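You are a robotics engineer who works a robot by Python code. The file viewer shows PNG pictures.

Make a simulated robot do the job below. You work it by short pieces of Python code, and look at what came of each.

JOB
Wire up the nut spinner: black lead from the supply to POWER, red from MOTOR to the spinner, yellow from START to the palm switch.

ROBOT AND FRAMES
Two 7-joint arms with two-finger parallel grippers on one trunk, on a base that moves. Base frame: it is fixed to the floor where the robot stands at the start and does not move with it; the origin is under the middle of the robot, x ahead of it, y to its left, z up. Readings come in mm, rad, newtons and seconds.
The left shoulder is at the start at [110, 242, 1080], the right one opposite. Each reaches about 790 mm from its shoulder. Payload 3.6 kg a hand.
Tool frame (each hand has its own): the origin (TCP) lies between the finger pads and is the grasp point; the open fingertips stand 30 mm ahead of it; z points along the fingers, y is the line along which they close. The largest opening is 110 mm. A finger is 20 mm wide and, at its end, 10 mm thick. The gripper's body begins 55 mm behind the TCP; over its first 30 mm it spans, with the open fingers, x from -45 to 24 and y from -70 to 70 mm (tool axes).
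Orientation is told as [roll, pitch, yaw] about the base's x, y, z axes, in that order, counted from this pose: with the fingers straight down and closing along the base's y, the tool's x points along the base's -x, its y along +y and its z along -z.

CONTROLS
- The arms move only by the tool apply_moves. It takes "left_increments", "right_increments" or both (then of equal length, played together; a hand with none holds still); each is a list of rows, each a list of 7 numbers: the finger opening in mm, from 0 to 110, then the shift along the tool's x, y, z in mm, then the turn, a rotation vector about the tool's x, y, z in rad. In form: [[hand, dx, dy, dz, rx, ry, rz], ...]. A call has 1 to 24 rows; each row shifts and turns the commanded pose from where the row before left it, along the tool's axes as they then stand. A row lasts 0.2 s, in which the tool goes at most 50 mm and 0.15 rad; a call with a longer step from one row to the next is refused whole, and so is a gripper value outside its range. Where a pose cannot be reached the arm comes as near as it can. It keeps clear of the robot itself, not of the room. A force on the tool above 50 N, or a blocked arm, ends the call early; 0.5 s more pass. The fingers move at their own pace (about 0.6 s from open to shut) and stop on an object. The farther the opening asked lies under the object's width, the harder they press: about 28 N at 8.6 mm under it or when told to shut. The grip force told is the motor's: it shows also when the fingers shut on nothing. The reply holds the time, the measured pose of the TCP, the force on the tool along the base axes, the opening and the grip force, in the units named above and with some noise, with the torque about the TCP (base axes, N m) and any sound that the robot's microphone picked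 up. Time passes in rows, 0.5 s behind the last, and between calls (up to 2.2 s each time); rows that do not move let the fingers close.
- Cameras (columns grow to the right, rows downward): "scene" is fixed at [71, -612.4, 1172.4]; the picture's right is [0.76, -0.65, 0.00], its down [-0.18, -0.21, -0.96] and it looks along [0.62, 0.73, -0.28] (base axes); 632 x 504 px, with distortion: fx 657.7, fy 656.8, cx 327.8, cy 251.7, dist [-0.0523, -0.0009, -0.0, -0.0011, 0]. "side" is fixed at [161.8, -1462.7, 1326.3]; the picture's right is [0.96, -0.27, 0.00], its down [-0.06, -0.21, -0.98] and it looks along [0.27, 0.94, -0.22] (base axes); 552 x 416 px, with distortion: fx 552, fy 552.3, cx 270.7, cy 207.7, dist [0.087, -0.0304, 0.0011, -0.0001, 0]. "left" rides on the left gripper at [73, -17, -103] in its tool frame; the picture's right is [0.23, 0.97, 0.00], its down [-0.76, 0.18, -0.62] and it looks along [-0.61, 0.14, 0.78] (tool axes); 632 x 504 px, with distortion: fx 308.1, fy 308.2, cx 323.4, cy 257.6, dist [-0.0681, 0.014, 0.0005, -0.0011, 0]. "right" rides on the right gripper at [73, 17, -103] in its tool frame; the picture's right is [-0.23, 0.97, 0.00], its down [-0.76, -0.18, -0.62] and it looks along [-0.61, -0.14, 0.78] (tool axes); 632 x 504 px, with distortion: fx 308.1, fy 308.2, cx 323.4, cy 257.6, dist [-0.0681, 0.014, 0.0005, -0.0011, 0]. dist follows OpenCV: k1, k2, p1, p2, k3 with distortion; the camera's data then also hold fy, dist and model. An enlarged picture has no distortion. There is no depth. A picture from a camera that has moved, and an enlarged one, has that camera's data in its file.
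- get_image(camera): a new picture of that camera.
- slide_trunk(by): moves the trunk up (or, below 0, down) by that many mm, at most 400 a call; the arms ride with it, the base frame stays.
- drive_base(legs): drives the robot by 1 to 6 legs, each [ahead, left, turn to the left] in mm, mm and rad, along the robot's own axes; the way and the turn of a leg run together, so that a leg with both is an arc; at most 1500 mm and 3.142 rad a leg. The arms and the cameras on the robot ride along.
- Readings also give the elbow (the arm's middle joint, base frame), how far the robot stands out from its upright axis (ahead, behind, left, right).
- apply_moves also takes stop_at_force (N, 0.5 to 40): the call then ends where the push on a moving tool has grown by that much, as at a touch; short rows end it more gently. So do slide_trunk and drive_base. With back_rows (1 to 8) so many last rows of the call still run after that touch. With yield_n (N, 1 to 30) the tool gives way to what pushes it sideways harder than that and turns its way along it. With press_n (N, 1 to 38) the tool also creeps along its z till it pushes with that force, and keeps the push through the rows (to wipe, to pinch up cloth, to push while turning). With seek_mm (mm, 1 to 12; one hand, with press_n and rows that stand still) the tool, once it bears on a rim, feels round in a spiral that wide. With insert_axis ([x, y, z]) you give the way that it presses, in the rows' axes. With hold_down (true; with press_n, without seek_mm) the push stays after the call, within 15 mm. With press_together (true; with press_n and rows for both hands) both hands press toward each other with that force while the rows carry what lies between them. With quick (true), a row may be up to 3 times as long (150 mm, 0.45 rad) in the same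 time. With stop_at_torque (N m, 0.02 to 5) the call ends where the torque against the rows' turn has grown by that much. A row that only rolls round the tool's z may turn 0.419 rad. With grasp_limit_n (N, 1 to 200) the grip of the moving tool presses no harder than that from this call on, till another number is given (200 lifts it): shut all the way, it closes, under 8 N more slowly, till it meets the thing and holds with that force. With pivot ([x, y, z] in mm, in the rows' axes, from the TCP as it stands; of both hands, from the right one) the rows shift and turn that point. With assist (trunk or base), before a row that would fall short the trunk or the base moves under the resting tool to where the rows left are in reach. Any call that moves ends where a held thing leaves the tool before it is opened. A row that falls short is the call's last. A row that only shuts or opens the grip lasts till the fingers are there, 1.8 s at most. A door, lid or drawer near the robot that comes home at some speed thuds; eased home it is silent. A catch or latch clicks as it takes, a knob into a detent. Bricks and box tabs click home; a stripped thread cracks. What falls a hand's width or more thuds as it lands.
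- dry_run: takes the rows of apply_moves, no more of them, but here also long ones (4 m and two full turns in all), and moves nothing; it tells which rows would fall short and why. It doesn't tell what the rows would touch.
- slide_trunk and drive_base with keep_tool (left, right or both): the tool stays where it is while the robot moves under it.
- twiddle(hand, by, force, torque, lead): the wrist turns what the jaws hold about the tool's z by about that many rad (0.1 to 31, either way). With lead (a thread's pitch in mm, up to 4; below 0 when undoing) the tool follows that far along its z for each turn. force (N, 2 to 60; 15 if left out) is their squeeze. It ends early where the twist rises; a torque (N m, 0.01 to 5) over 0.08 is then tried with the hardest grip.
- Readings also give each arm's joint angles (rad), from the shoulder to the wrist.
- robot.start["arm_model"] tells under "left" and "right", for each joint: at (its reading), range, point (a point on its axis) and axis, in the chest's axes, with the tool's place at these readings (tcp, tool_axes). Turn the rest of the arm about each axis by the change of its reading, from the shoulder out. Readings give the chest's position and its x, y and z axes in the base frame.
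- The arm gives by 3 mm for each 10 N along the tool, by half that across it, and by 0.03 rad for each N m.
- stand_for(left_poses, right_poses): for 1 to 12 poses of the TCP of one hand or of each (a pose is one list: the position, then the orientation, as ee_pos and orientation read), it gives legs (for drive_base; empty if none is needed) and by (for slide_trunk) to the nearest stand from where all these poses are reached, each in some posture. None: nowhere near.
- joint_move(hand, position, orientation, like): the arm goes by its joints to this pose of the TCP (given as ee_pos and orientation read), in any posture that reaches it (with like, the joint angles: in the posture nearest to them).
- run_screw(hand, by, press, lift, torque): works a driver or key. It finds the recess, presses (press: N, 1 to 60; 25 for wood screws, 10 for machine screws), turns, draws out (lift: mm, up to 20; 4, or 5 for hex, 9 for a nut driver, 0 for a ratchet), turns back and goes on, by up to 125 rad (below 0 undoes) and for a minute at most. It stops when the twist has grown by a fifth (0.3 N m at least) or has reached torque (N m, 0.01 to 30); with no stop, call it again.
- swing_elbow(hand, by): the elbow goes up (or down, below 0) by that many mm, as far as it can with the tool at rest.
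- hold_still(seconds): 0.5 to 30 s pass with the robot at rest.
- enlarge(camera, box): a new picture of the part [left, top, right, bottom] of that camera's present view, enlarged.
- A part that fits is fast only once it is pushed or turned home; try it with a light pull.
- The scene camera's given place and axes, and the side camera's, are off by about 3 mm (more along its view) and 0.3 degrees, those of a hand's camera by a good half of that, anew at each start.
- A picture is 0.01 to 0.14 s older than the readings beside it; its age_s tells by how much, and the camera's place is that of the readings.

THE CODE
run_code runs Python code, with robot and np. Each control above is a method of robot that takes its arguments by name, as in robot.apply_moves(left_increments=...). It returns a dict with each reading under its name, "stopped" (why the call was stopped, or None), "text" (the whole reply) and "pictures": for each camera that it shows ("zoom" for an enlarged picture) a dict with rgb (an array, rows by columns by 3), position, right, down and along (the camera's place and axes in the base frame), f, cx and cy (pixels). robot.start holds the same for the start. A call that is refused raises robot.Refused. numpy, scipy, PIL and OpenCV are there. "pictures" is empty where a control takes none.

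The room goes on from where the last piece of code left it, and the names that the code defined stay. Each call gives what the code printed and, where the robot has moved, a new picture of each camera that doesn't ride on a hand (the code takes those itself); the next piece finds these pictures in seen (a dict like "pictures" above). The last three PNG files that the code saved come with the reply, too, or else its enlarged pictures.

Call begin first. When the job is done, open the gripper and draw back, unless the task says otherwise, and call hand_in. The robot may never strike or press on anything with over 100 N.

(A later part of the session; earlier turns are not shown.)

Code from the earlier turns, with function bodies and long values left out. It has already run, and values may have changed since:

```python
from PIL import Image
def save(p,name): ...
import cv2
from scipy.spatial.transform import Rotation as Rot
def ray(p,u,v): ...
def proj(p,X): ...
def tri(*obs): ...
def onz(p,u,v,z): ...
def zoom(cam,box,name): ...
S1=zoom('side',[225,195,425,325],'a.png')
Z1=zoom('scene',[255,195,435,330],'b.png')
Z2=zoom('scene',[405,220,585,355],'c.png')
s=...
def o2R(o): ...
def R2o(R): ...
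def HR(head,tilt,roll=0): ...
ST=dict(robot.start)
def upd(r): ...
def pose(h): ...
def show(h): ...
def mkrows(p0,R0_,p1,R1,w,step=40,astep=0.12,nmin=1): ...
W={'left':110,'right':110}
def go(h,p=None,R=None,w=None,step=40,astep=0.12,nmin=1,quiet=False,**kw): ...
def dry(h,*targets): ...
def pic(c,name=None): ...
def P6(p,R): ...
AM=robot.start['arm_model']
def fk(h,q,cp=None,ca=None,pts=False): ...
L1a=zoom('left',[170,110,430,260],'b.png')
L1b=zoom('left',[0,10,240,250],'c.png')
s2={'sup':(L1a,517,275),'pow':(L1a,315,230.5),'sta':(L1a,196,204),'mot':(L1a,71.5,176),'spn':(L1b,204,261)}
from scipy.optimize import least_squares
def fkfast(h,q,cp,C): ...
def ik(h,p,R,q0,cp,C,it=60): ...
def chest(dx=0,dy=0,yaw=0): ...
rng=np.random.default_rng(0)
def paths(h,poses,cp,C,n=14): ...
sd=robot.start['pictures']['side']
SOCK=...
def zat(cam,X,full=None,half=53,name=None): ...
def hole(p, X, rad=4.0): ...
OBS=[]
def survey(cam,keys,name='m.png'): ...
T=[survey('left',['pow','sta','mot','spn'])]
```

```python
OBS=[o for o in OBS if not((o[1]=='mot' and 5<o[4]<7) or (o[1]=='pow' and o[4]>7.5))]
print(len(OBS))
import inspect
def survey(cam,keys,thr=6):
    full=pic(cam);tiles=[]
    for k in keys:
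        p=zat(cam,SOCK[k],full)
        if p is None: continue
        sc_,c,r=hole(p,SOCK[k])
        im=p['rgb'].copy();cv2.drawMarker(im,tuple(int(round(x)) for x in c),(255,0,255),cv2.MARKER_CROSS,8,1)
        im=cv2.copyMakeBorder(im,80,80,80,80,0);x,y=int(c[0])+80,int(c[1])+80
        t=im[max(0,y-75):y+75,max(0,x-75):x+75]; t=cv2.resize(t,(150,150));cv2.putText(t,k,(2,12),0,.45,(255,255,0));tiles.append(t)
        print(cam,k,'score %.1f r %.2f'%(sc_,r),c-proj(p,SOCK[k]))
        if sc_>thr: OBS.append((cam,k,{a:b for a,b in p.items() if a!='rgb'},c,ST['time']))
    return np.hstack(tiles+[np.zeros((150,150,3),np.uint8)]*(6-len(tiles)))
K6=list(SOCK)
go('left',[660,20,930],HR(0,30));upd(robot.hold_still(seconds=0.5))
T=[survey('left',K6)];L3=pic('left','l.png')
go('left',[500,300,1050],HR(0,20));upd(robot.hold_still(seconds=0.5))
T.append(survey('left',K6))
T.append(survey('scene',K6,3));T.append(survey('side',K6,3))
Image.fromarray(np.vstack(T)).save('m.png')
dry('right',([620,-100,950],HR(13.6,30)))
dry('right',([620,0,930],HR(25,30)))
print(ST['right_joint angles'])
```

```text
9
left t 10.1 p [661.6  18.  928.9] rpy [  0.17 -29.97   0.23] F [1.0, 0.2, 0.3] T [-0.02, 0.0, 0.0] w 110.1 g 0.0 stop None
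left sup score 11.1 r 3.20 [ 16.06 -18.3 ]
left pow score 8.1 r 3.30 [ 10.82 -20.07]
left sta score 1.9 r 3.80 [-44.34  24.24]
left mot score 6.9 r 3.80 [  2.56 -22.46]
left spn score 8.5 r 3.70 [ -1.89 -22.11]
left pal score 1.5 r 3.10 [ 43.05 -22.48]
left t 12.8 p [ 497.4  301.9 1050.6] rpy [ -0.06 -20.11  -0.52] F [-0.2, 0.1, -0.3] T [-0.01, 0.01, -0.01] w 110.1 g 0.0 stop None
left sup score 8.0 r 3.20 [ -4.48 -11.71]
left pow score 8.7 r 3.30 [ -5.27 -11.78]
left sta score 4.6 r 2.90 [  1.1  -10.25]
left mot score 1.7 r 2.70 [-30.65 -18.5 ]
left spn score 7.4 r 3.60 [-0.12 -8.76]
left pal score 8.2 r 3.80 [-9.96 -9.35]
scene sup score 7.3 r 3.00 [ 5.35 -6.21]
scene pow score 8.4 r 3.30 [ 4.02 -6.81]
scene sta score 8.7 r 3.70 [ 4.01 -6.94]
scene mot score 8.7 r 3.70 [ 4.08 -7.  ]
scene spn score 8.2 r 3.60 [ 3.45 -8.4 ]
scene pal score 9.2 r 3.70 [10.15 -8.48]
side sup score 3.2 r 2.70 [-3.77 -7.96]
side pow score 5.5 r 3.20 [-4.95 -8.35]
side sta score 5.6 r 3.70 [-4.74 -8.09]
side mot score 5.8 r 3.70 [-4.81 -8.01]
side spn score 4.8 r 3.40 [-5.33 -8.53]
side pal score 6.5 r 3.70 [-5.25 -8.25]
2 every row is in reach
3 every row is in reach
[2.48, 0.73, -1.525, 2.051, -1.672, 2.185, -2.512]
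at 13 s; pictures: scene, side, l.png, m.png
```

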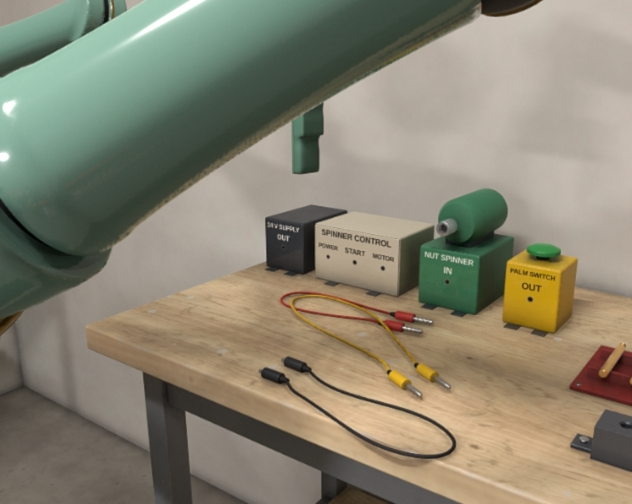

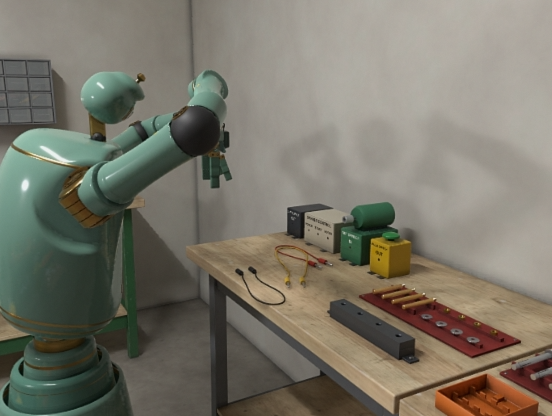

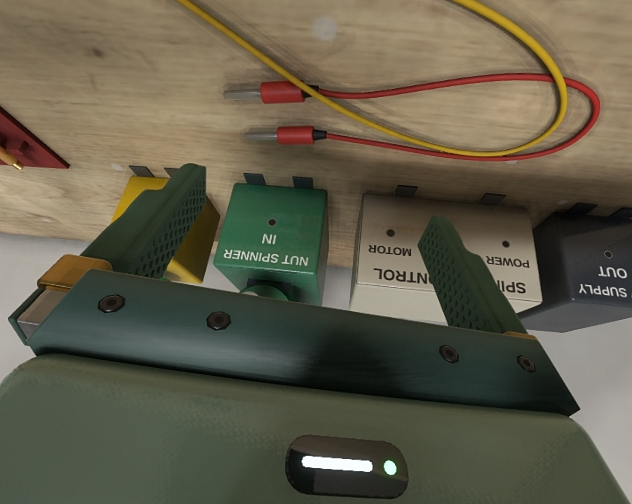

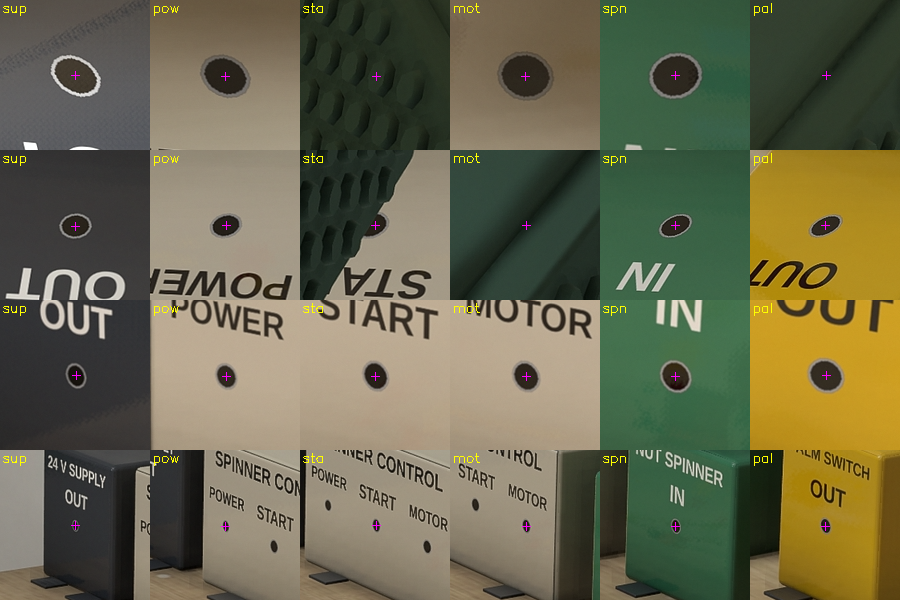

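```python
go('right',[620,-100,960],HR(13.6,30));upd(robot.hold_still(seconds=0.5))
T=[survey('right',K6)];R1=pic('right','r.png')
go('right',[650,-10,915],HR(35,35));upd(robot.hold_still(seconds=0.5))
T.append(survey('right',K6))
go('right',[660,-90,905],HR(5,35));upd(robot.hold_still(seconds=0.5))
T.append(survey('right',K6))
print(ST['right_joint angles'])
Image.fromarray(np.vstack(T)).save('m.png')
CAMS=['left','right','scene','side']
COR={c:np.zeros(6) for c in CAMS}
def fix(p,cam,cor=None):
    cor=COR[cam] if cor is None else cor
    M=np.array([p['right'],p['down'],p['along']]).T
    M2=M@Rot.from_rotvec(cor[3:]).as_matrix()
    q=dict(p);q['position']=np.array(p['position'])+M@cor[:3];q['right'],q['down'],q['along']=M2.T
    return q
def bundle():
    views=sorted({(o[0],o[4]) for o in OBS if o[0] in('left','right')})
    def res(x):
        P=x[:18].reshape(6,3);C=x[18:42].reshape(4,6);V=x[42:].reshape(-1,6);r=[]
        for cam,k,p,c,t in OBS:
            cor=C[CAMS.index(cam)].copy()
            if (cam,t) in views: cor+=V[views.index((cam,t))]
            q=fix(p,cam,cor);o,d=ray(q,*c);X=P[K6.index(k)]-o
            e=X-d*(X@d);r+=list(e/(0.25 if cam in('left','right') else 0.4))
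        for i,c in enumerate(CAMS):
            s_=1 if i>1 else .6
            r+=list(C[i,:3]/(np.array([2.5,2.5,4])*s_))+list(C[i,3:]/(0.004*s_))
        for v in V: r+=list(v[:3]/0.3)+list(v[3:]/0.001)
        r+=list((P[:,2]-P[:,2].mean())/0.3)
        return np.array(r)
    x0=np.r_[np.array([SOCK[k] for k in K6]).ravel(),np.zeros(24+6*len(views))]
    so=least_squares(res,x0,x_scale='jac',loss='soft_l1');x=so.x
    cov=np.linalg.inv(so.jac.T@so.jac);sd=np.sqrt(np.diag(cov))
    for i,k in enumerate(K6): SOCK[k]=x[3*i:3*i+3];print(k,SOCK[k],sd[3*i:3*i+3])
    for i,c in enumerate(CAMS): COR[c]=x[18+6*i:24+6*i];print(c,COR[c][:3],np.degrees(COR[c][3:]))
    print('rms',np.sqrt((so.fun**2).mean()),'max',np.abs(so.fun).max())
bundle()
```

```text
right t 15.4 p [620.4 -99.  959.8] rpy [ -0.06 -29.91  13.41] F [-0.4, -0.7, -0.7] T [0.01, 0.01, 0.0] w 110.1 g 0.0 stop None
right pow score 8.8 r 3.20 [  4.59 -20.18]
right sta score 9.3 r 3.70 [  2.54 -19.73]
right mot score 1.7 r 2.70 [-17.74   1.64]
right spn score 8.8 r 3.60 [ -0.66 -17.57]
right pal score 8.5 r 3.70 [-15.83 -12.79]
right t 18.1 p [650.4 -10.9 915.7] rpy [ -0.11 -34.89  34.95] F [0.1, 0.0, 0.7] T [0.01, 0.02, 0.05] w 110.1 g 0.1 stop None
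right sup score 0.5 r 3.20 [ 30.19 -24.11]
right pow score 8.2 r 3.30 [ 19.39 -12.95]
right sta score 8.7 r 3.70 [ 17.27 -13.74]
right mot score 9.0 r 3.70 [ 14.8  -14.83]
right spn score 9.1 r 3.70 [ 11.1  -14.26]
right pal score 9.5 r 3.80 [-16.89 -11.59]
right t 20.1 p [657.5 -88.  905.7] rpy [  0.06 -35.24   5.16] F [-0.6, -0.7, -0.5] T [0.05, 0.02, 0.0] w 110.1 g 0.1 stop None
right sta score 9.5 r 3.70 [ 17.49 -18.85]
right mot score 9.7 r 3.70 [ 11.84 -17.2 ]
right spn score 9.5 r 3.70 [  5.32 -13.11]
right pal score 9.1 r 3.80 [-14.94  -4.79]
[1.906, 0.433, -1.745, 1.593, -2.47, 1.375, -2.311]
sup [743.39 306.59 843.98] [0.96 0.98 1.23]
pow [766.22 208.88 843.9 ] [0.91 0.93 1.21]
sta [778.81 155.28 843.88] [0.92 0.91 1.2 ]
mot [791.33 101.63 843.88] [0.97 0.92 1.21]
spn [817.63 -10.37 843.85] [0.98 0.9  1.2 ]
pal [ 847.49 -136.81  843.8 ] [1.09 1.   1.21]
left [ 1.51 -0.33 -2.69] [-0.   -0.15  0.03]
right [-0.73 -0.04 -1.45] [0.05 0.11 0.11]
scene [-0.82  1.44 -1.8 ] [-0.11 -0.23  0.19]
side [-0.18  1.08 -0.66] [-0.15 -0.08  0.11]
rms 0.5142234413884559 max 3.2259004475005315
at 21 s; pictures: scene, side, r.png, m.png
```

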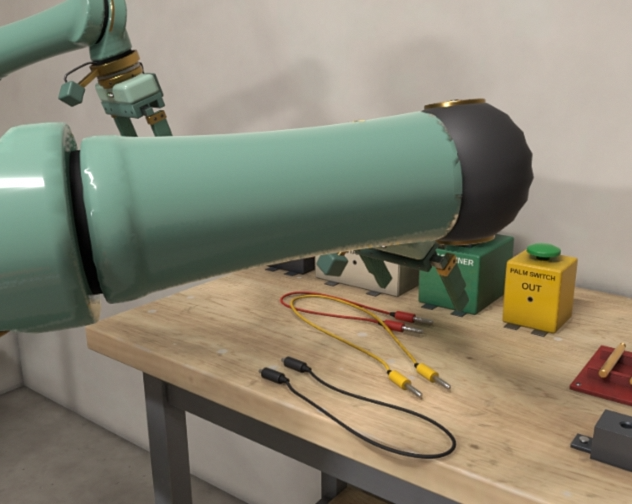

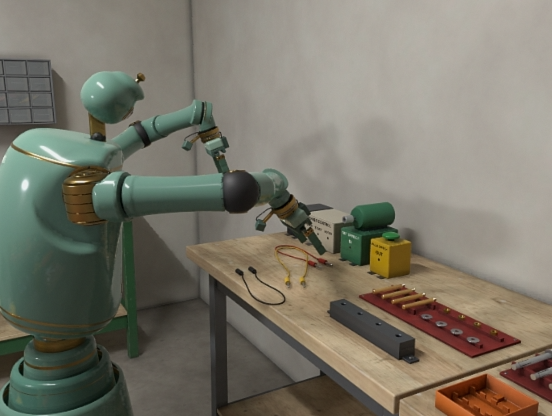

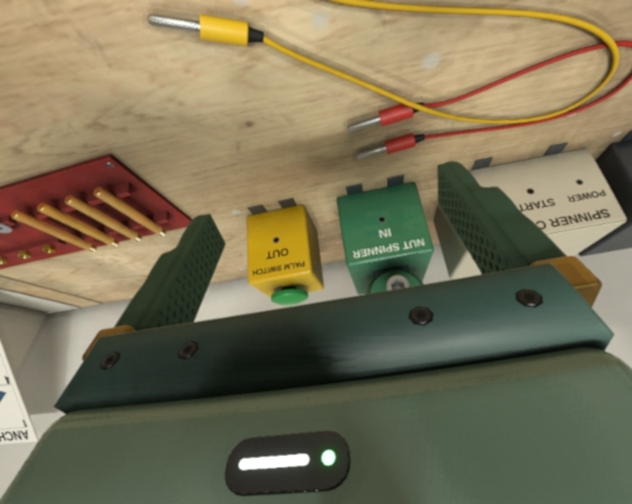

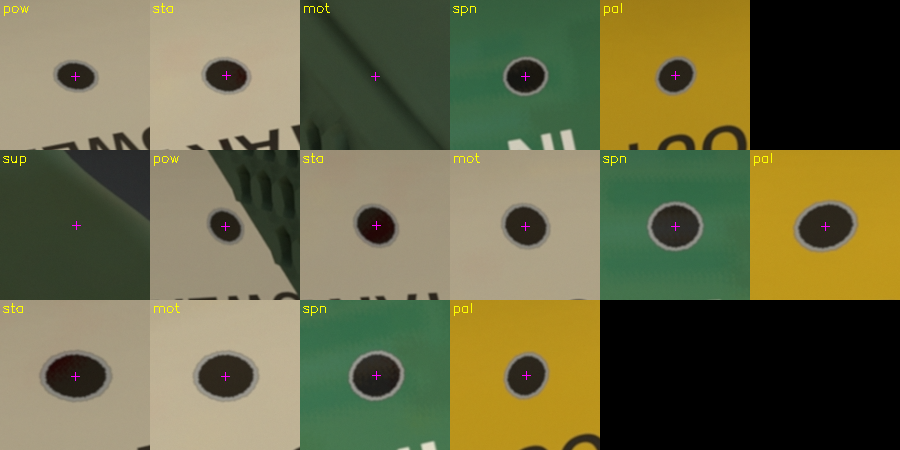

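```python
HEAD=13.2
N=np.array([np.cos(np.radians(HEAD)),np.sin(np.radians(HEAD)),0]);E1=np.array([-N[1],N[0],0]);UP=np.array([0,0,1.])
go('right',[560,-60,960],HR(5,15));go('right',[500,-40,930],HR(5,0));upd(robot.hold_still(seconds=0.5))
Rk=fix(pic('right','r.png'),'right')
Rk1=fix(zat('right',[497,-25,807],half=110,name='a.png'),'right')
Sk=fix(zat('scene',[497,-25,807],half=53,name='b.png'),'scene')
for b in [(0,100,13),(30,200,13),(30,150,0),(60,100,25),(20,260,0)]:
    print('right',b);paths('right',[([480,-35,830],HR(103,25)),([715,295,865],HR(13.2,25))],*chest(*b),n=10)
```

```text
right t 21.7 p [562.9 -60.5 959.7] rpy [  0.11 -14.73   4.98] F [-0.3, -0.2, 0.2] T [-0.02, 0.01, 0.02] w 110.1 g 0.1 stop None
right t 22.8 p [498.5 -40.8 933.2] rpy [0.   0.   4.93] F [-1.2, 0.1, -0.4] T [-0.02, -0.01, -0.05] w 110.1 g 0.1 stop None
right (0, 100, 13)
right (30, 200, 13)
  margin 0.34 [ 1.21  1.55 -1.24  2.17  2.16 -1.31 -0.7 ] [ 1.61  0.2  -1.34  1.18  1.45 -1.67  1.46] elb [ 294.09 -306.97 1070.83] [ 497.67   23.3  1020.58]
right (30, 150, 0)
right (60, 100, 25)
  margin 0.04 [ 1.18  1.73 -1.33  2.48  1.88 -1.05 -0.42] [ 1.6   0.29 -1.36  1.3   1.48 -1.79  1.73] elb [ 383.92 -360.85 1099.68] [ 561.79   -2.49 1020.64]
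right (20, 260, 0)
  margin 0.33 [ 1.29  1.21 -1.17  1.89  2.25 -1.61 -0.72] [ 1.63 -0.07 -1.34  0.86  1.44 -1.53  1.15] elb [ 252.06 -264.62 1022.51] [ 435.49   68.71 1029.66]
at 23 s; pictures: scene, side, r.png, a.png, b.png
```

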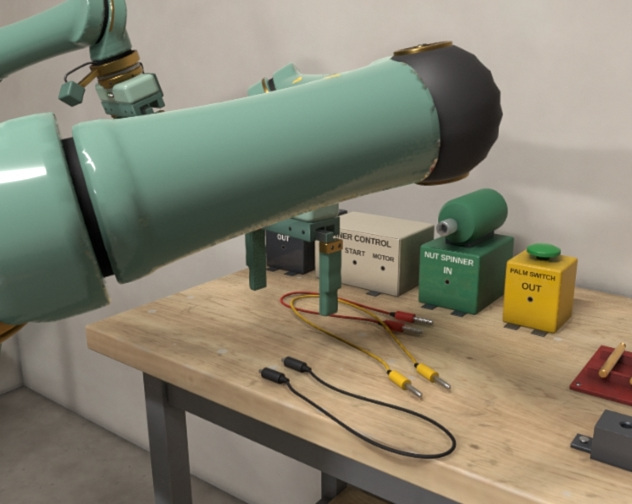

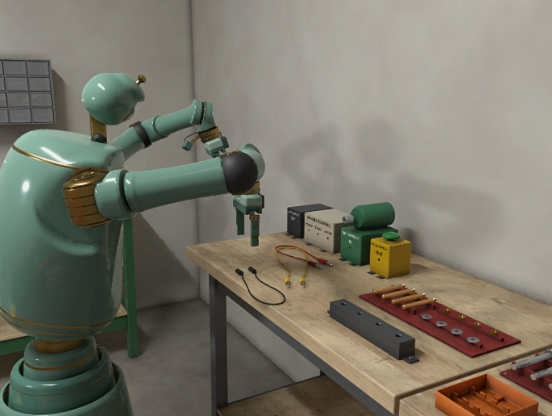

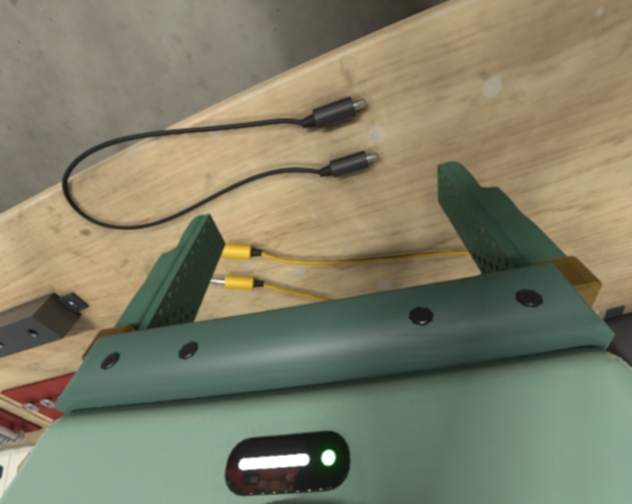

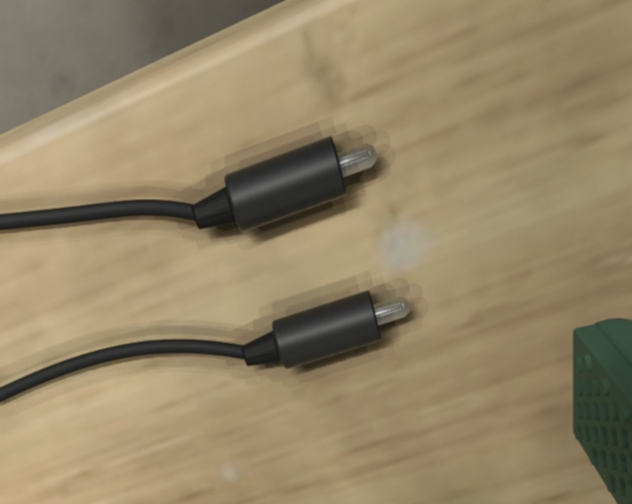

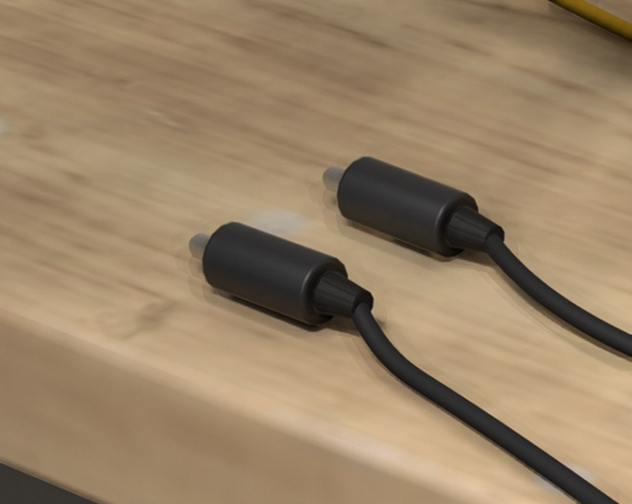

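```python
a1=tri((Rk1,377,155),(Sk,192,243));b1=tri((Rk1,196,216),(Sk,362,303))
a2=tri((Rk1,410,307),(Sk,325,176));b2=tri((Rk1,245,355),(Sk,493,237))
print(a1,b1,a2,b2,sep='\n')
zc=806.5
for nm,pts in [('k1',[(377,155),(339,166),(233,202),(196,216),(332,138),(346,194),(226,175),(240,230),(360,149),(365,171)]),('k2',[(410,307),(376,316),(279,344),(245,355),(370,292),(382,340)])]:
    P=np.array([onz(Rk1,u,v,zc) for u,v in pts]);print(nm,P);d=P[0]-P[3]
    print('head',np.degrees(np.arctan2(d[1],d[0])),'pin',np.linalg.norm(P[0]-P[1]),'body',np.linalg.norm(P[1]-P[2]),'boot',np.linalg.norm(P[2]-P[3]),'dia',np.linalg.norm(P[4]-P[5]))
pts=[(303,122),(250,125),(180,131),(130,138),(90,152),(68,175),(68,197),(85,218),(120,227),(160,222),(200,203),(250,180),(290,170),(322,172)]
C_=np.array([onz(Rk,u,v,801) for u,v in pts]);print(C_,np.linalg.norm(np.diff(C_,axis=0),axis=1).sum())
print('table pts',tri((fix(Z1,'scene'),500,371),(fix(L1a,'left'),33,92)),tri((fix(Z1,'scene'),213,305),(fix(L1a,'left'),383,172)))
print('spot',tri((Rk1,403,242),(Sk,279,222)))
```

```text
(array([472.62,  -7.43, 807.34]), array([0.15, 0.15]))
(array([480.28, -53.86, 809.33]), array([0.47, 0.47]))
(array([511.35,  -0.57, 807.58]), array([0.16, 0.16]))
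(array([518.74, -47.14, 808.37]), array([0.45, 0.45]))
k1 [[472.93  -7.41 806.5 ]
 [474.07 -16.83 806.5 ]
 [478.58 -44.04 806.5 ]
 [480.55 -53.92 806.5 ]
 [467.64 -18.01 806.5 ]
 [480.75 -15.61 806.5 ]
 [472.14 -44.77 806.5 ]
 [485.52 -43.32 806.5 ]
 [471.01 -11.45 806.5 ]
 [476.12 -10.55 806.5 ]]
head 99.30311602786496 pin 9.485311956977334 body 27.584108415844508 boot 10.075904501034886 dia 13.33105287911172
k2 [[511.92  -0.5  806.5 ]
 [513.1   -9.81 806.5 ]
 [517.24 -37.16 806.5 ]
 [519.08 -47.08 806.5 ]
 [506.28 -11.06 806.5 ]
 [520.18  -8.51 806.5 ]]
head 98.74569290138407 pin 9.38837881824984 body 27.664073856776337 boot 10.086478785857732 dia 14.132652942369077
[[ 480.88  -53.52  801.  ]
 [ 477.19  -92.18  801.  ]
 [ 473.03 -145.08  801.  ]
 [ 471.48 -185.43  801.  ]
 [ 476.06 -223.07  801.  ]
 [ 490.51 -253.41  801.  ]
 [ 508.92 -266.54  801.  ]
 [ 530.79 -264.21  801.  ]
 [ 544.86 -236.58  801.  ]
 [ 545.59 -196.51  801.  ]
 [ 532.91 -152.86  801.  ]
 [ 519.05 -104.24  801.  ]
 [ 515.5   -70.34  801.  ]
 [ 520.81  -45.45  801.  ]] 475.0254615705057
table pts (array([799.85,  74.76, 801.16]), array([0.47, 0.47])) (array([762.02, 237.57, 799.69]), array([0.05, 0.05]))
spot (array([496.97,  -1.66, 801.6 ]), array([1.05, 1.05]))
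at 23 s; pictures: none, as the robot has not moved
```

```python
for b in [(0,0,0),(0,100,0),(20,180,5),(30,220,13),(20,220,5)]:
    print('right',b);paths('right',[([478,-42,825],HR(99,25)),([600,180,825],HR(40,25))],*chest(*b),n=16)
print(robot.stand_for(right_poses=[P6([478,-42,825],HR(99,25)),P6([715,300,865],HR(13.2,25)),P6([740,205,865],HR(13.2,25))])['text'])
```

```text
right (0, 0, 0)
  margin 0.09 [ 1.33  0.54 -1.23  1.85  1.89 -1.64 -0.03] [ 1.53 -0.31 -1.38  0.84  1.39 -1.41  0.86] elb [ 363.47 -378.33  956.79] [ 388.24 -119.03 1004.09]
right (0, 100, 0)
  margin 0.45 [ 1.24  0.8  -1.11  1.93  2.   -1.67 -0.22] [ 1.47  0.05 -1.34  1.3   1.41 -1.53  0.96] elb [ 314.24 -348.49  963.36] [ 406.65 -128.82  979.86]
right (20, 180, 5)
  margin 0.44 [ 0.93  1.17 -0.8   2.07  2.09 -1.64 -0.41] [ 1.37  0.44 -1.24  1.72  1.43 -1.64  1.06] elb [ 280.08 -319.74  984.12] [ 427.16 -136.29  959.92]
  margin 0.44 [ 1.33  1.25 -1.29  2.07  2.09 -1.41 -0.51] [ 1.46  0.47 -1.36  1.72  1.45 -1.54  1.08] elb [ 289.99 -327.54 1030.16] [ 434.51 -141.45  982.53]
right (30, 220, 13)
  margin 0.33 [ 0.28  1.73 -0.43  2.15  2.21 -1.08 -0.87] [ 1.12  0.73 -0.97  1.99  1.45 -1.76  1.1 ] elb [ 287.11 -287.14 1119.47] [ 429.49 -132.34  934.09]
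  margin 0.33 [ 1.29  1.63 -1.36  2.15  2.17 -1.25 -0.77] [ 1.37  0.82 -1.29  1.99  1.45 -1.54  1.13] elb [ 273.84 -293.38 1082.46] [ 447.27 -146.23  987.06]
right (20, 220, 5)
  margin 0.47 [ 1.39  1.34 -1.36  2.03  2.17 -1.4  -0.66] [ 1.45  0.58 -1.36  1.79  1.47 -1.51  1.02] elb [ 267.95 -299.96 1045.92] [ 422.38 -136.66  986.97]
  margin 0.00 [ 1.49  1.35 -1.47  2.03 -1.75  1.37  1.69] [ 1.18  0.49 -1.    1.79 -2.84  1.8   3.  ] elb [ 269.59 -300.03 1052.4 ] [ 400.18 -114.56  921.96]
legs: [[150.0, 225.0, 0.0]]
by: 0.0
at 23 s; pictures: scene, side
```

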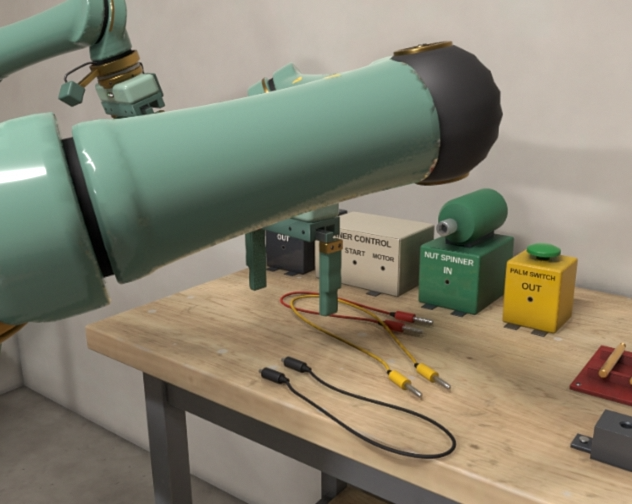

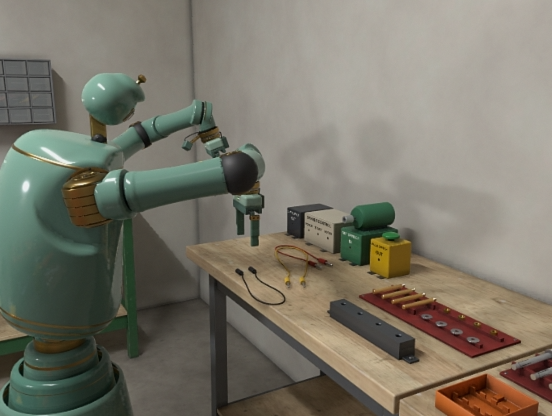

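```python
print('green table leg',onz(sd,133,356,0),'bench leg',onz(sd,219,415,150))
go('right',[480,-120,1060],HR(5,10))
go('left',[450,300,1080],HR(0,20))
r=upd(robot.drive_base(legs=[[0,210,0],[30,10,np.radians(10)]]));print(r['text'])
```

```text
green table leg [ 200.64 1167.69    0.  ] bench leg [477.34 328.33 150.  ]
right t 24.5 p [ 481.4 -120.5 1058.6] rpy [  0.   -10.2    5.21] F [-0.2, -0.5, -0.2] T [0.01, 0.0, -0.01] w 110.1 g 0.3 stop None
left t 25.4 p [ 449.3  299.9 1079.3] rpy [  0.11 -20.17   0.17] F [0.2, -0.1, -0.9] T [0.02, 0.0, 0.0] w 110.1 g 0.1 stop None
time: 28.1
left_ee_pos: [421.3, 595.6, 1079.0]
left_orientation: [-0.001, -0.346, 0.174]
left_ft_force: [0.2, 0.2, -0.3]
left_torque: [0.04, -0.02, 0.01]
left_width: 110.1
left_grasp_force: 0.0
left_joint angles: [2.414, 1.197, -1.567, 2.171, 2.491, -2.11, 1.712]
left_elbow: [162.8, 778.0, 1154.1]
right_ee_pos: [525.7, 187.3, 1057.6]
right_orientation: [-0.003, -0.175, 0.266]
right_ft_force: [-0.3, 0.4, -1.2]
right_torque: [-0.02, 0.0, -0.04]
right_width: 110.1
right_grasp_force: 0.1
right_joint angles: [2.327, 0.6, -1.611, 1.911, -1.909, 1.955, -2.555]
right_elbow: [445.7, -103.8, 1208.2]
trunk travel left (down, up): [-196.0, 567.0]
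robot x, y, heading: [28.4, 223.4, 0.175]
stands out: [517.0, 306.0, 587.0, 453.0]
chest position: [121.7, 238.2, 1082.6]
chest axes: [[0.952, 0.1664, -0.2569], [-0.1723, 0.985, -0.0005], [0.253, 0.0447, 0.9664]]
at 28 s; pictures: scene, side
```

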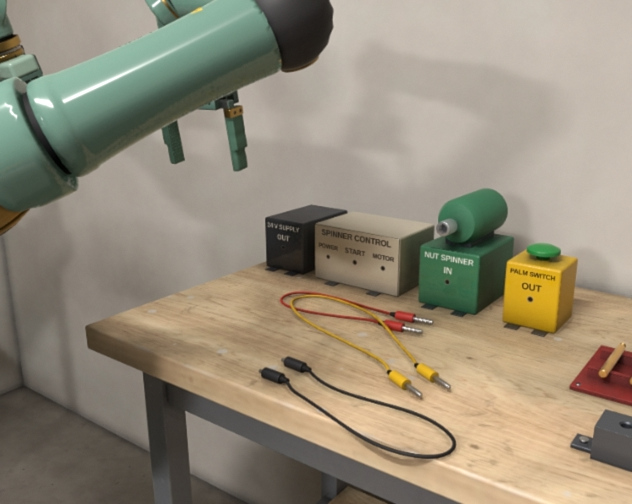

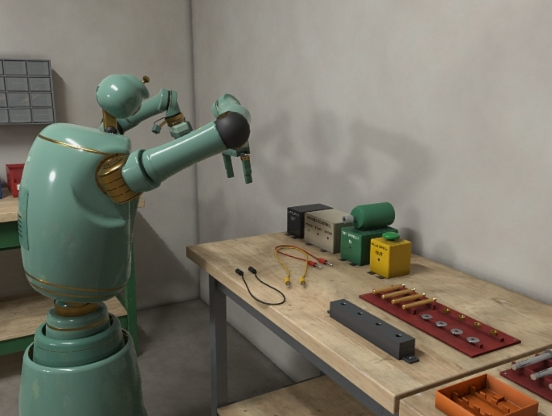

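```python
def cur_chest(): return np.array(ST['chest position']),np.array(ST['chest axes']).T
tp=np.array([560,120,1020.]);tR=HR(35,30)
q,e,m,el=ik('right',tp,tR,[1.5,0.7,-1.3,1.8,1.6,-1.5,0.6],*cur_chest());print(q,e,m,el)
r=upd(robot.joint_move(hand='right',position=tp.tolist(),orientation=R2o(tR).tolist(),like=q.tolist()));show('right');print(ST['right_joint angles'],ST['right_elbow'])
upd(robot.hold_still(seconds=0.5))
def check(cam,keys):
    full=pic(cam)
    for k in keys:
        p=zat(cam,SOCK[k],full)
        if p is None: continue
        p=fix(p,cam);sc_,c,r=hole(p,SOCK[k]);o,d=ray(p,*c);X=o+d*((SOCK[k]-o)@N)/(d@N)
        print(cam,k,'score %.1f'%sc_,'off (left,up)',np.array([(X-SOCK[k])@E1,(X-SOCK[k])[2]]))
check('right',K6);pic('right','r.png')
dry('right',([480,-50,900],HR(99,25)),([478,-42,825],HR(99,25)),([480,-30,900],HR(99,25)),([600,200,900],HR(30,25)),([715,300,865],HR(13.2,25)));
```

```text
[ 1.97  0.99 -1.34  2.2   1.99 -1.72  1.32] 8.988877748765986e-16 0.31308840367567203 [ 412.81 -205.76 1110.88]
right t 33.0 p [ 560.1  118.6 1020.2] rpy [  0.23 -30.02  35.07] F [0.2, 0.1, 0.3] T [0.01, 0.04, -0.03] w 110.1 g 0.1 stop None
[1.984, 0.997, -1.356, 2.196, 1.998, -1.709, 1.306] [411.2, -206.6, 1110.2]
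right sup score 6.9 off (left,up) [-1.02 -1.27]
right pow score 8.3 off (left,up) [-1.03 -0.98]
right sta score 8.1 off (left,up) [-1.24 -0.84]
right mot score 8.6 off (left,up) [-1.29 -0.72]
right spn score 9.1 off (left,up) [-1.44 -0.47]
11 every row is in reach
at 33 s; pictures: scene, side, r.png
```

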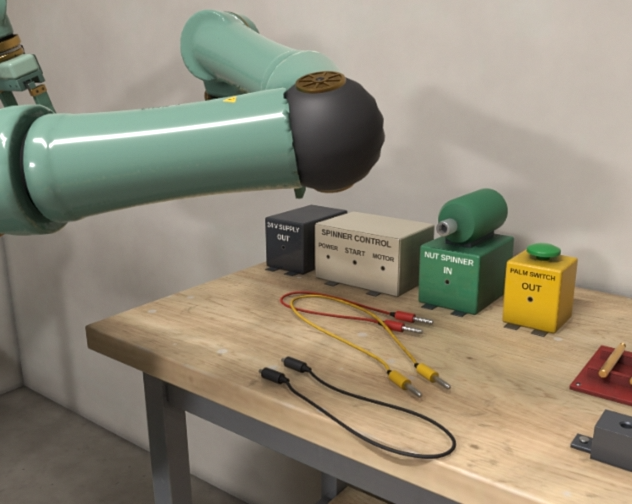

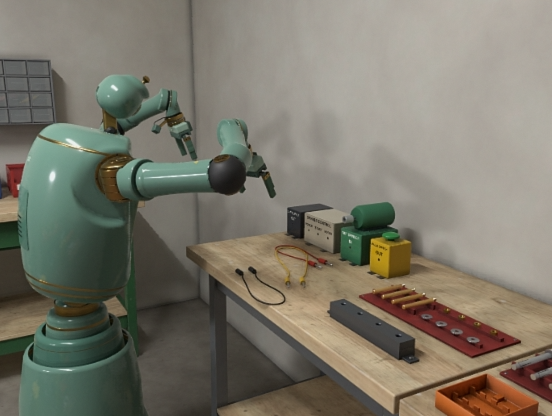

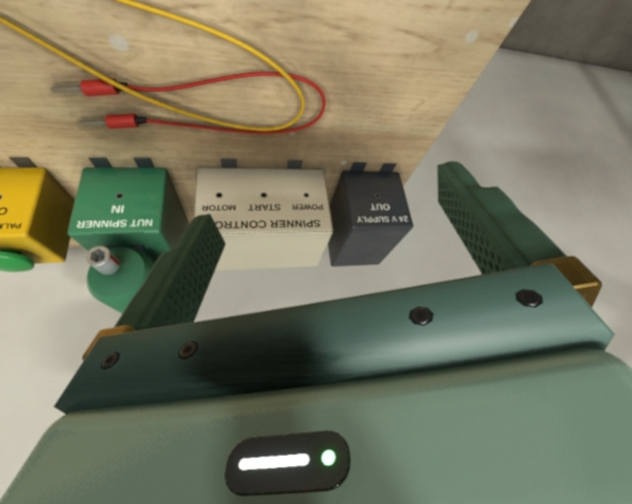

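```python
ZT=800.
def hv(h): return np.array([np.cos(np.radians(h)),np.sin(np.radians(h)),0])
def grasp_pose(F,h,t,gap=4.,low=1.5):
    R=HR(h,t);c=np.array(F,float)-hv(h)*gap;c[2]=ZT+low+20*np.sin(np.radians(t))
    return c-R@np.array([-10,0,30.]),R
def settle(h,p,R,n=3,tol=0.5,**kw):
    for i in range(n):
        go(h,p,R,quiet=True,nmin=1,**kw);upd(robot.hold_still(seconds=0.5))
        pp,RR=pose(h)
        if np.linalg.norm(pp-p)<tol: break
    show(h)
F1=np.array([473.9,-16.8,807.])
gp,gR=grasp_pose(F1,99.3,20);print(gp)
go('right',gp+[0,0,120],gR,w=30);print(ST['right_joint angles'],ST['right_elbow'])
settle('right',gp+[0,0,30],gR,n=1)
p=fix(pic('right','r.png'),'right')
A=fix(zat('right',F1,half=80,name='a.png'),'right')
B=fix(zat('scene',F1+[0,0,15],half=53,name='b.png'),'scene')
for X in (a1[0],F1,b1[0]): print(proj(A,X),proj(B,X))
```

```text
[477.72 -40.15 833.11]
right t 36.3 p [478.2 -40.2 952.5] rpy [  0.17 -19.88  99.01] F [-0.3, 0.1, 0.6] T [0.0, -0.02, 0.0] w 29.4 g 0.1 stop None
[1.693, 1.525, -1.237, 2.182, 2.529, -1.836, -0.298] [277.8, -292.8, 1078.9]
right t 37.8 p [477.2 -39.1 863.9] rpy [ -0.23 -19.71  99.69] F [0.7, 0.3, 0.5] T [0.02, -0.02, 0.01] w 29.4 g 0.1 stop None
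[330.02 306.66] [312.02 290.93]
[319.12 262.36] [343.74 306.56]
[255.82  61.15] [478.86 351.83]
at 38 s; pictures: scene, side, r.png, a.png, b.png
```

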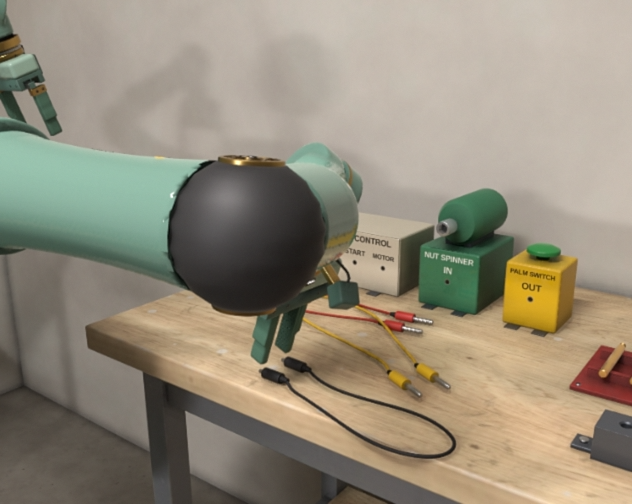

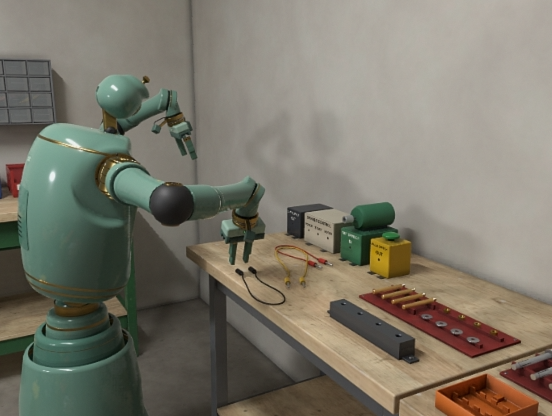

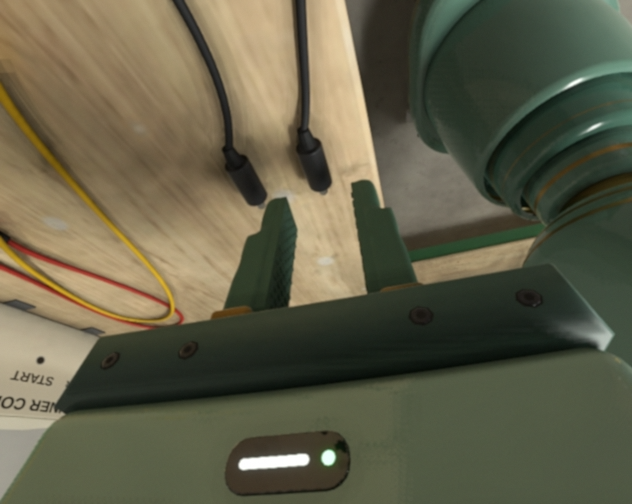

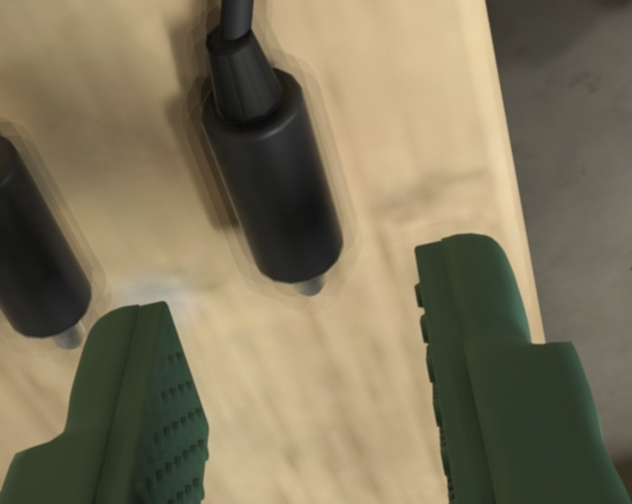

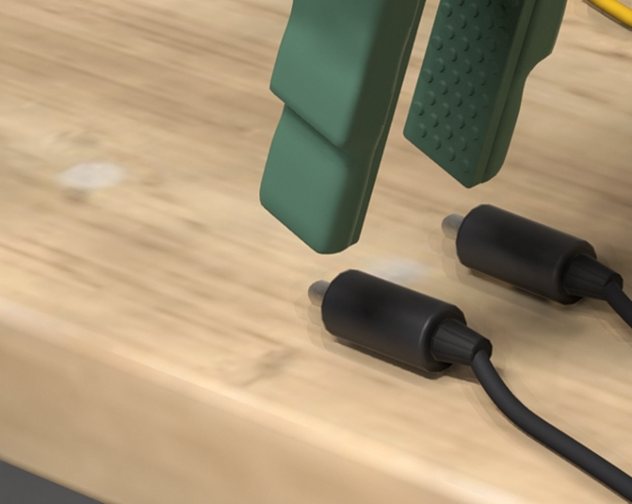

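```python
PP=[];CC=[]
for i in range(6):
    upd(robot.hold_still(seconds=0.5));pp,RR=pose('right');p=pic('right')
    M=np.array([p['right'],p['down'],p['along']]).T
    print(pp,np.degrees(ST['right_orientation']),'cam',p['position'],RR.T@(p['position']-pp),(RR.T@M)[:,2]*100, ST['right_width'])
w=ST['right_width']
A=zat('right',F1,half=80);Af=fix(A,'right');Bf=fix(zat('scene',F1+[0,0,15],half=53),'scene')
for q in [(10,w/2,30),(10,-w/2,30),(-10,-w/2,30)]:
    X=pp+RR@np.array(q);print(q,proj(A,X),proj(Af,X),proj(Bf,X))
print(proj(Af,a1[0]))
```

```text
[477.2 -39.1 864. ] [ -0.23 -19.71  99.69] cam [ 477.9 -144.7  935.7] [  73.92   16.68 -102.71] [-60.66 -14.47  78.17] 29.4
[477.2 -39.1 864. ] [ -0.23 -19.71  99.69] cam [ 477.9 -144.7  935.7] [  73.92   16.68 -102.71] [-60.66 -14.47  78.17] 29.4
[477.2 -39.1 863.9] [ -0.23 -19.71  99.69] cam [ 477.9 -144.7  935.7] [  73.89   16.68 -102.81] [-60.66 -14.46  78.17] 29.4
[477.2 -39.1 863.9] [ -0.23 -19.71  99.69] cam [ 477.9 -144.7  935.7] [  73.89   16.68 -102.81] [-60.66 -14.46  78.17] 29.4
[477.2 -39.1 863.9] [ -0.23 -19.71  99.69] cam [ 477.9 -144.7  935.7] [  73.89   16.68 -102.81] [-60.66 -14.46  78.17] 29.4
[477.2 -39.1 863.9] [ -0.23 -19.71  99.69] cam [ 477.9 -144.7  935.7] [  73.89   16.68 -102.81] [-60.66 -14.47  78.17] 29.4
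(10, 14.7, 30) [417.62 255.55] [419.63 259.6 ] [363.66 249.48]
(10, -14.7, 30) [183.04 305.73] [187.33 309.55] [468.03 198.27]
(-10, -14.7, 30) [226.77 437.12] [230.39 439.47] [399.7  142.14]
[330.69 305.96]
at 41 s; pictures: scene, side, 155_zoom.png, 157_zoom.png
```

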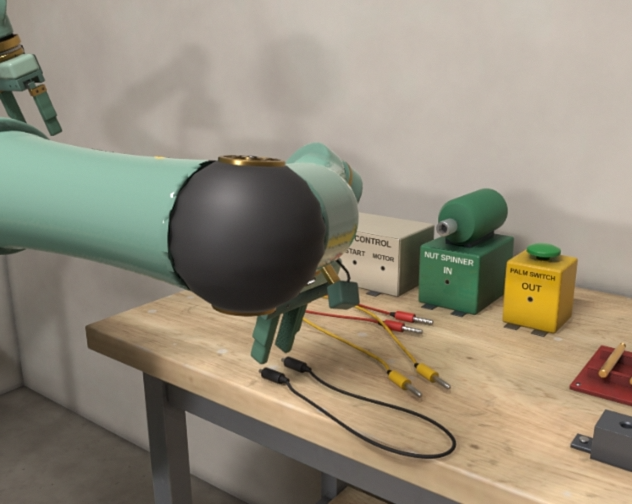

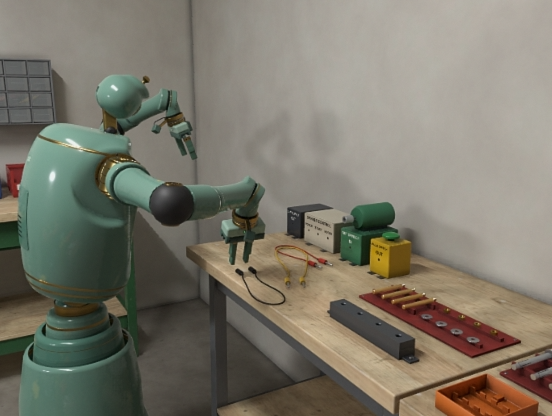

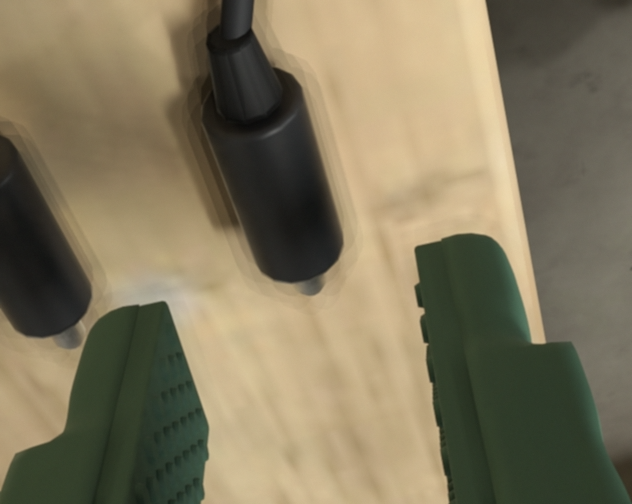

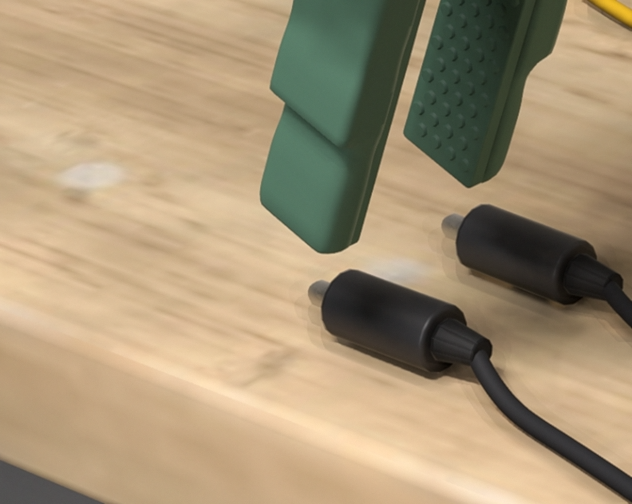

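```python
go('right',gp+[0,0,6],gR,step=10)
r=go('right',gp+[0,0,-5],gR,step=0.7,stop_at_force=3)
upd(robot.hold_still(seconds=0.5));show('right')
pp,RR=pose('right');print('low corner',pp+RR@np.array([10,0,30]))
B=fix(zat('scene',F1+[0,0,15],half=53,name='b.png'),'scene')
```

```text
right t 41.8 p [476.9 -40.1 838.4] rpy [  0.11 -20.17  98.95] F [0.2, -0.3, -0.1] T [0.0, 0.03, -0.01] w 29.4 g 0.0 stop None
STOP time: 44.8
left_ee_pos: [420.5, 595.4, 1080.2]
left_orientation: [0.0, -0.346, 0.174]
left_ft_force: [-0.6, -0.3, -0.7]
left_torque: [0.02, 0.03, 0.0]
left_width: 110.1
left_grasp_force: 0.0
left_joint angles: [2.398, 1.197, -1.546, 2.169, 2.498, -2.122, 1.721]
left_elbow: [167.9, 778.0, 1153.2]
right_ee_pos: [479.7, -39.3, 830.8]
right_orientation: [0.0, -0.352, 1.728]
right_ft_force: [-0.3, 0.2, 2.0]
right_torque: [-0.01, -0.02, 0.01]
right_width: 29.4
right_grasp_force: 0.1
right_joint angles: [1.426, 1.517, -1.393, 2.164, 2.122, -1.405, -0.579]
right_elbow: [275.7, -293.2, 1063.5]
right joints allow a turn about the tool's z of: [3.491, -2.443]
trunk travel left (down, up): [-195.0, 568.0]
robot x, y, heading: [28.3, 223.3, 0.175]
stands out: [472.0, 306.0, 587.0, 617.0]
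chest position: [120.2, 238.7, 1082.3]
chest axes: [[0.952, 0.1659, -0.2572], [-0.1717, 0.9851, -0.0001], [0.2534, 0.0442, 0.9664]]
stopped in row 13 (right hand): the force on the tool changed by as much as was asked; the commanded pose now lies on the row's line, as far along as the tool got
right t 44.8 p [479.7 -39.3 830.8] rpy [  0.   -20.17  99.01] F [-0.3, 0.2, 2.0] T [-0.01, -0.02, 0.01] w 29.4 g 0.1 stop stopped in row 13 (right hand): the force on the tool changed by as much as was asked; the commanded pose now lies on the row's line, as far along as the tool got
right t 45.3 p [479.6 -39.3 830.8] rpy [  0.   -20.05  98.95] F [-0.7, -1.5, 1.4] T [-0.08, 0.01, -0.02] w 29.5 g 0.1 stop None
low corner [479.46 -38.42 799.19]
at 45 s; pictures: scene, side, b.png
```

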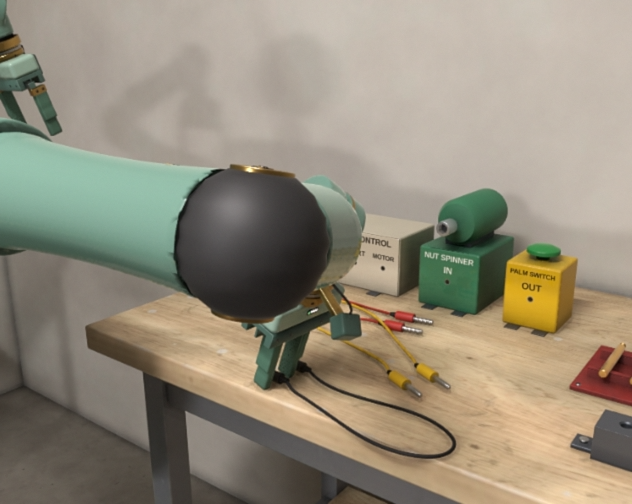

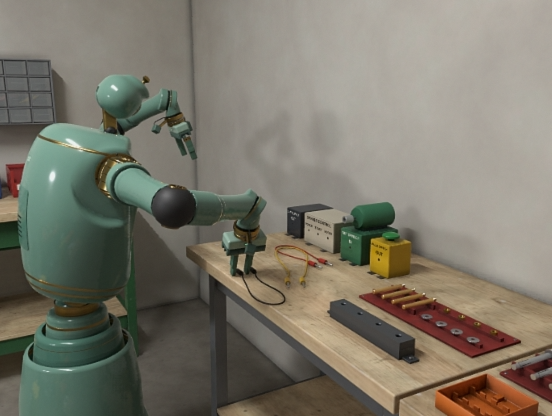

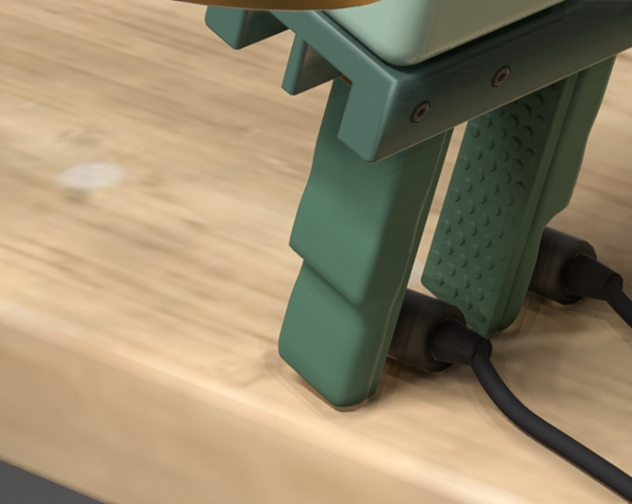

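```python
ZT=799.3
gp,gR=grasp_pose(F1,99.3,20,low=1.0)
settle('right',gp,gR,n=2,tol=0.8)
def grip(h,w,n=1,**kw):
    W[h]=w;r=upd(robot.apply_moves(**{h+'_increments':[[w,0,0,0,0,0,0]]*n},**kw));show(h);return r
grip('right',0,3)
GP=pose('right')
A=fix(zat('right',F1,half=80,name='a.png'),'right')
B=fix(zat('scene',F1+[0,0,15],half=53,name='b.png'),'scene')
```

```text
right t 47.4 p [479.1 -40.9 830.4] rpy [  0.06 -20.11  99.47] F [-0.5, 0.2, 0.0] T [0.02, -0.03, 0.05] w 29.4 g 0.1 stop None
right t 48.4 p [479.  -39.5 832.6] rpy [ -0.11 -19.88  99.64] F [0.3, 0.8, -1.0] T [0.01, 0.03, 0.01] w 12.6 g 27.3 stop None
at 48 s; pictures: scene, side, a.png, b.png
```

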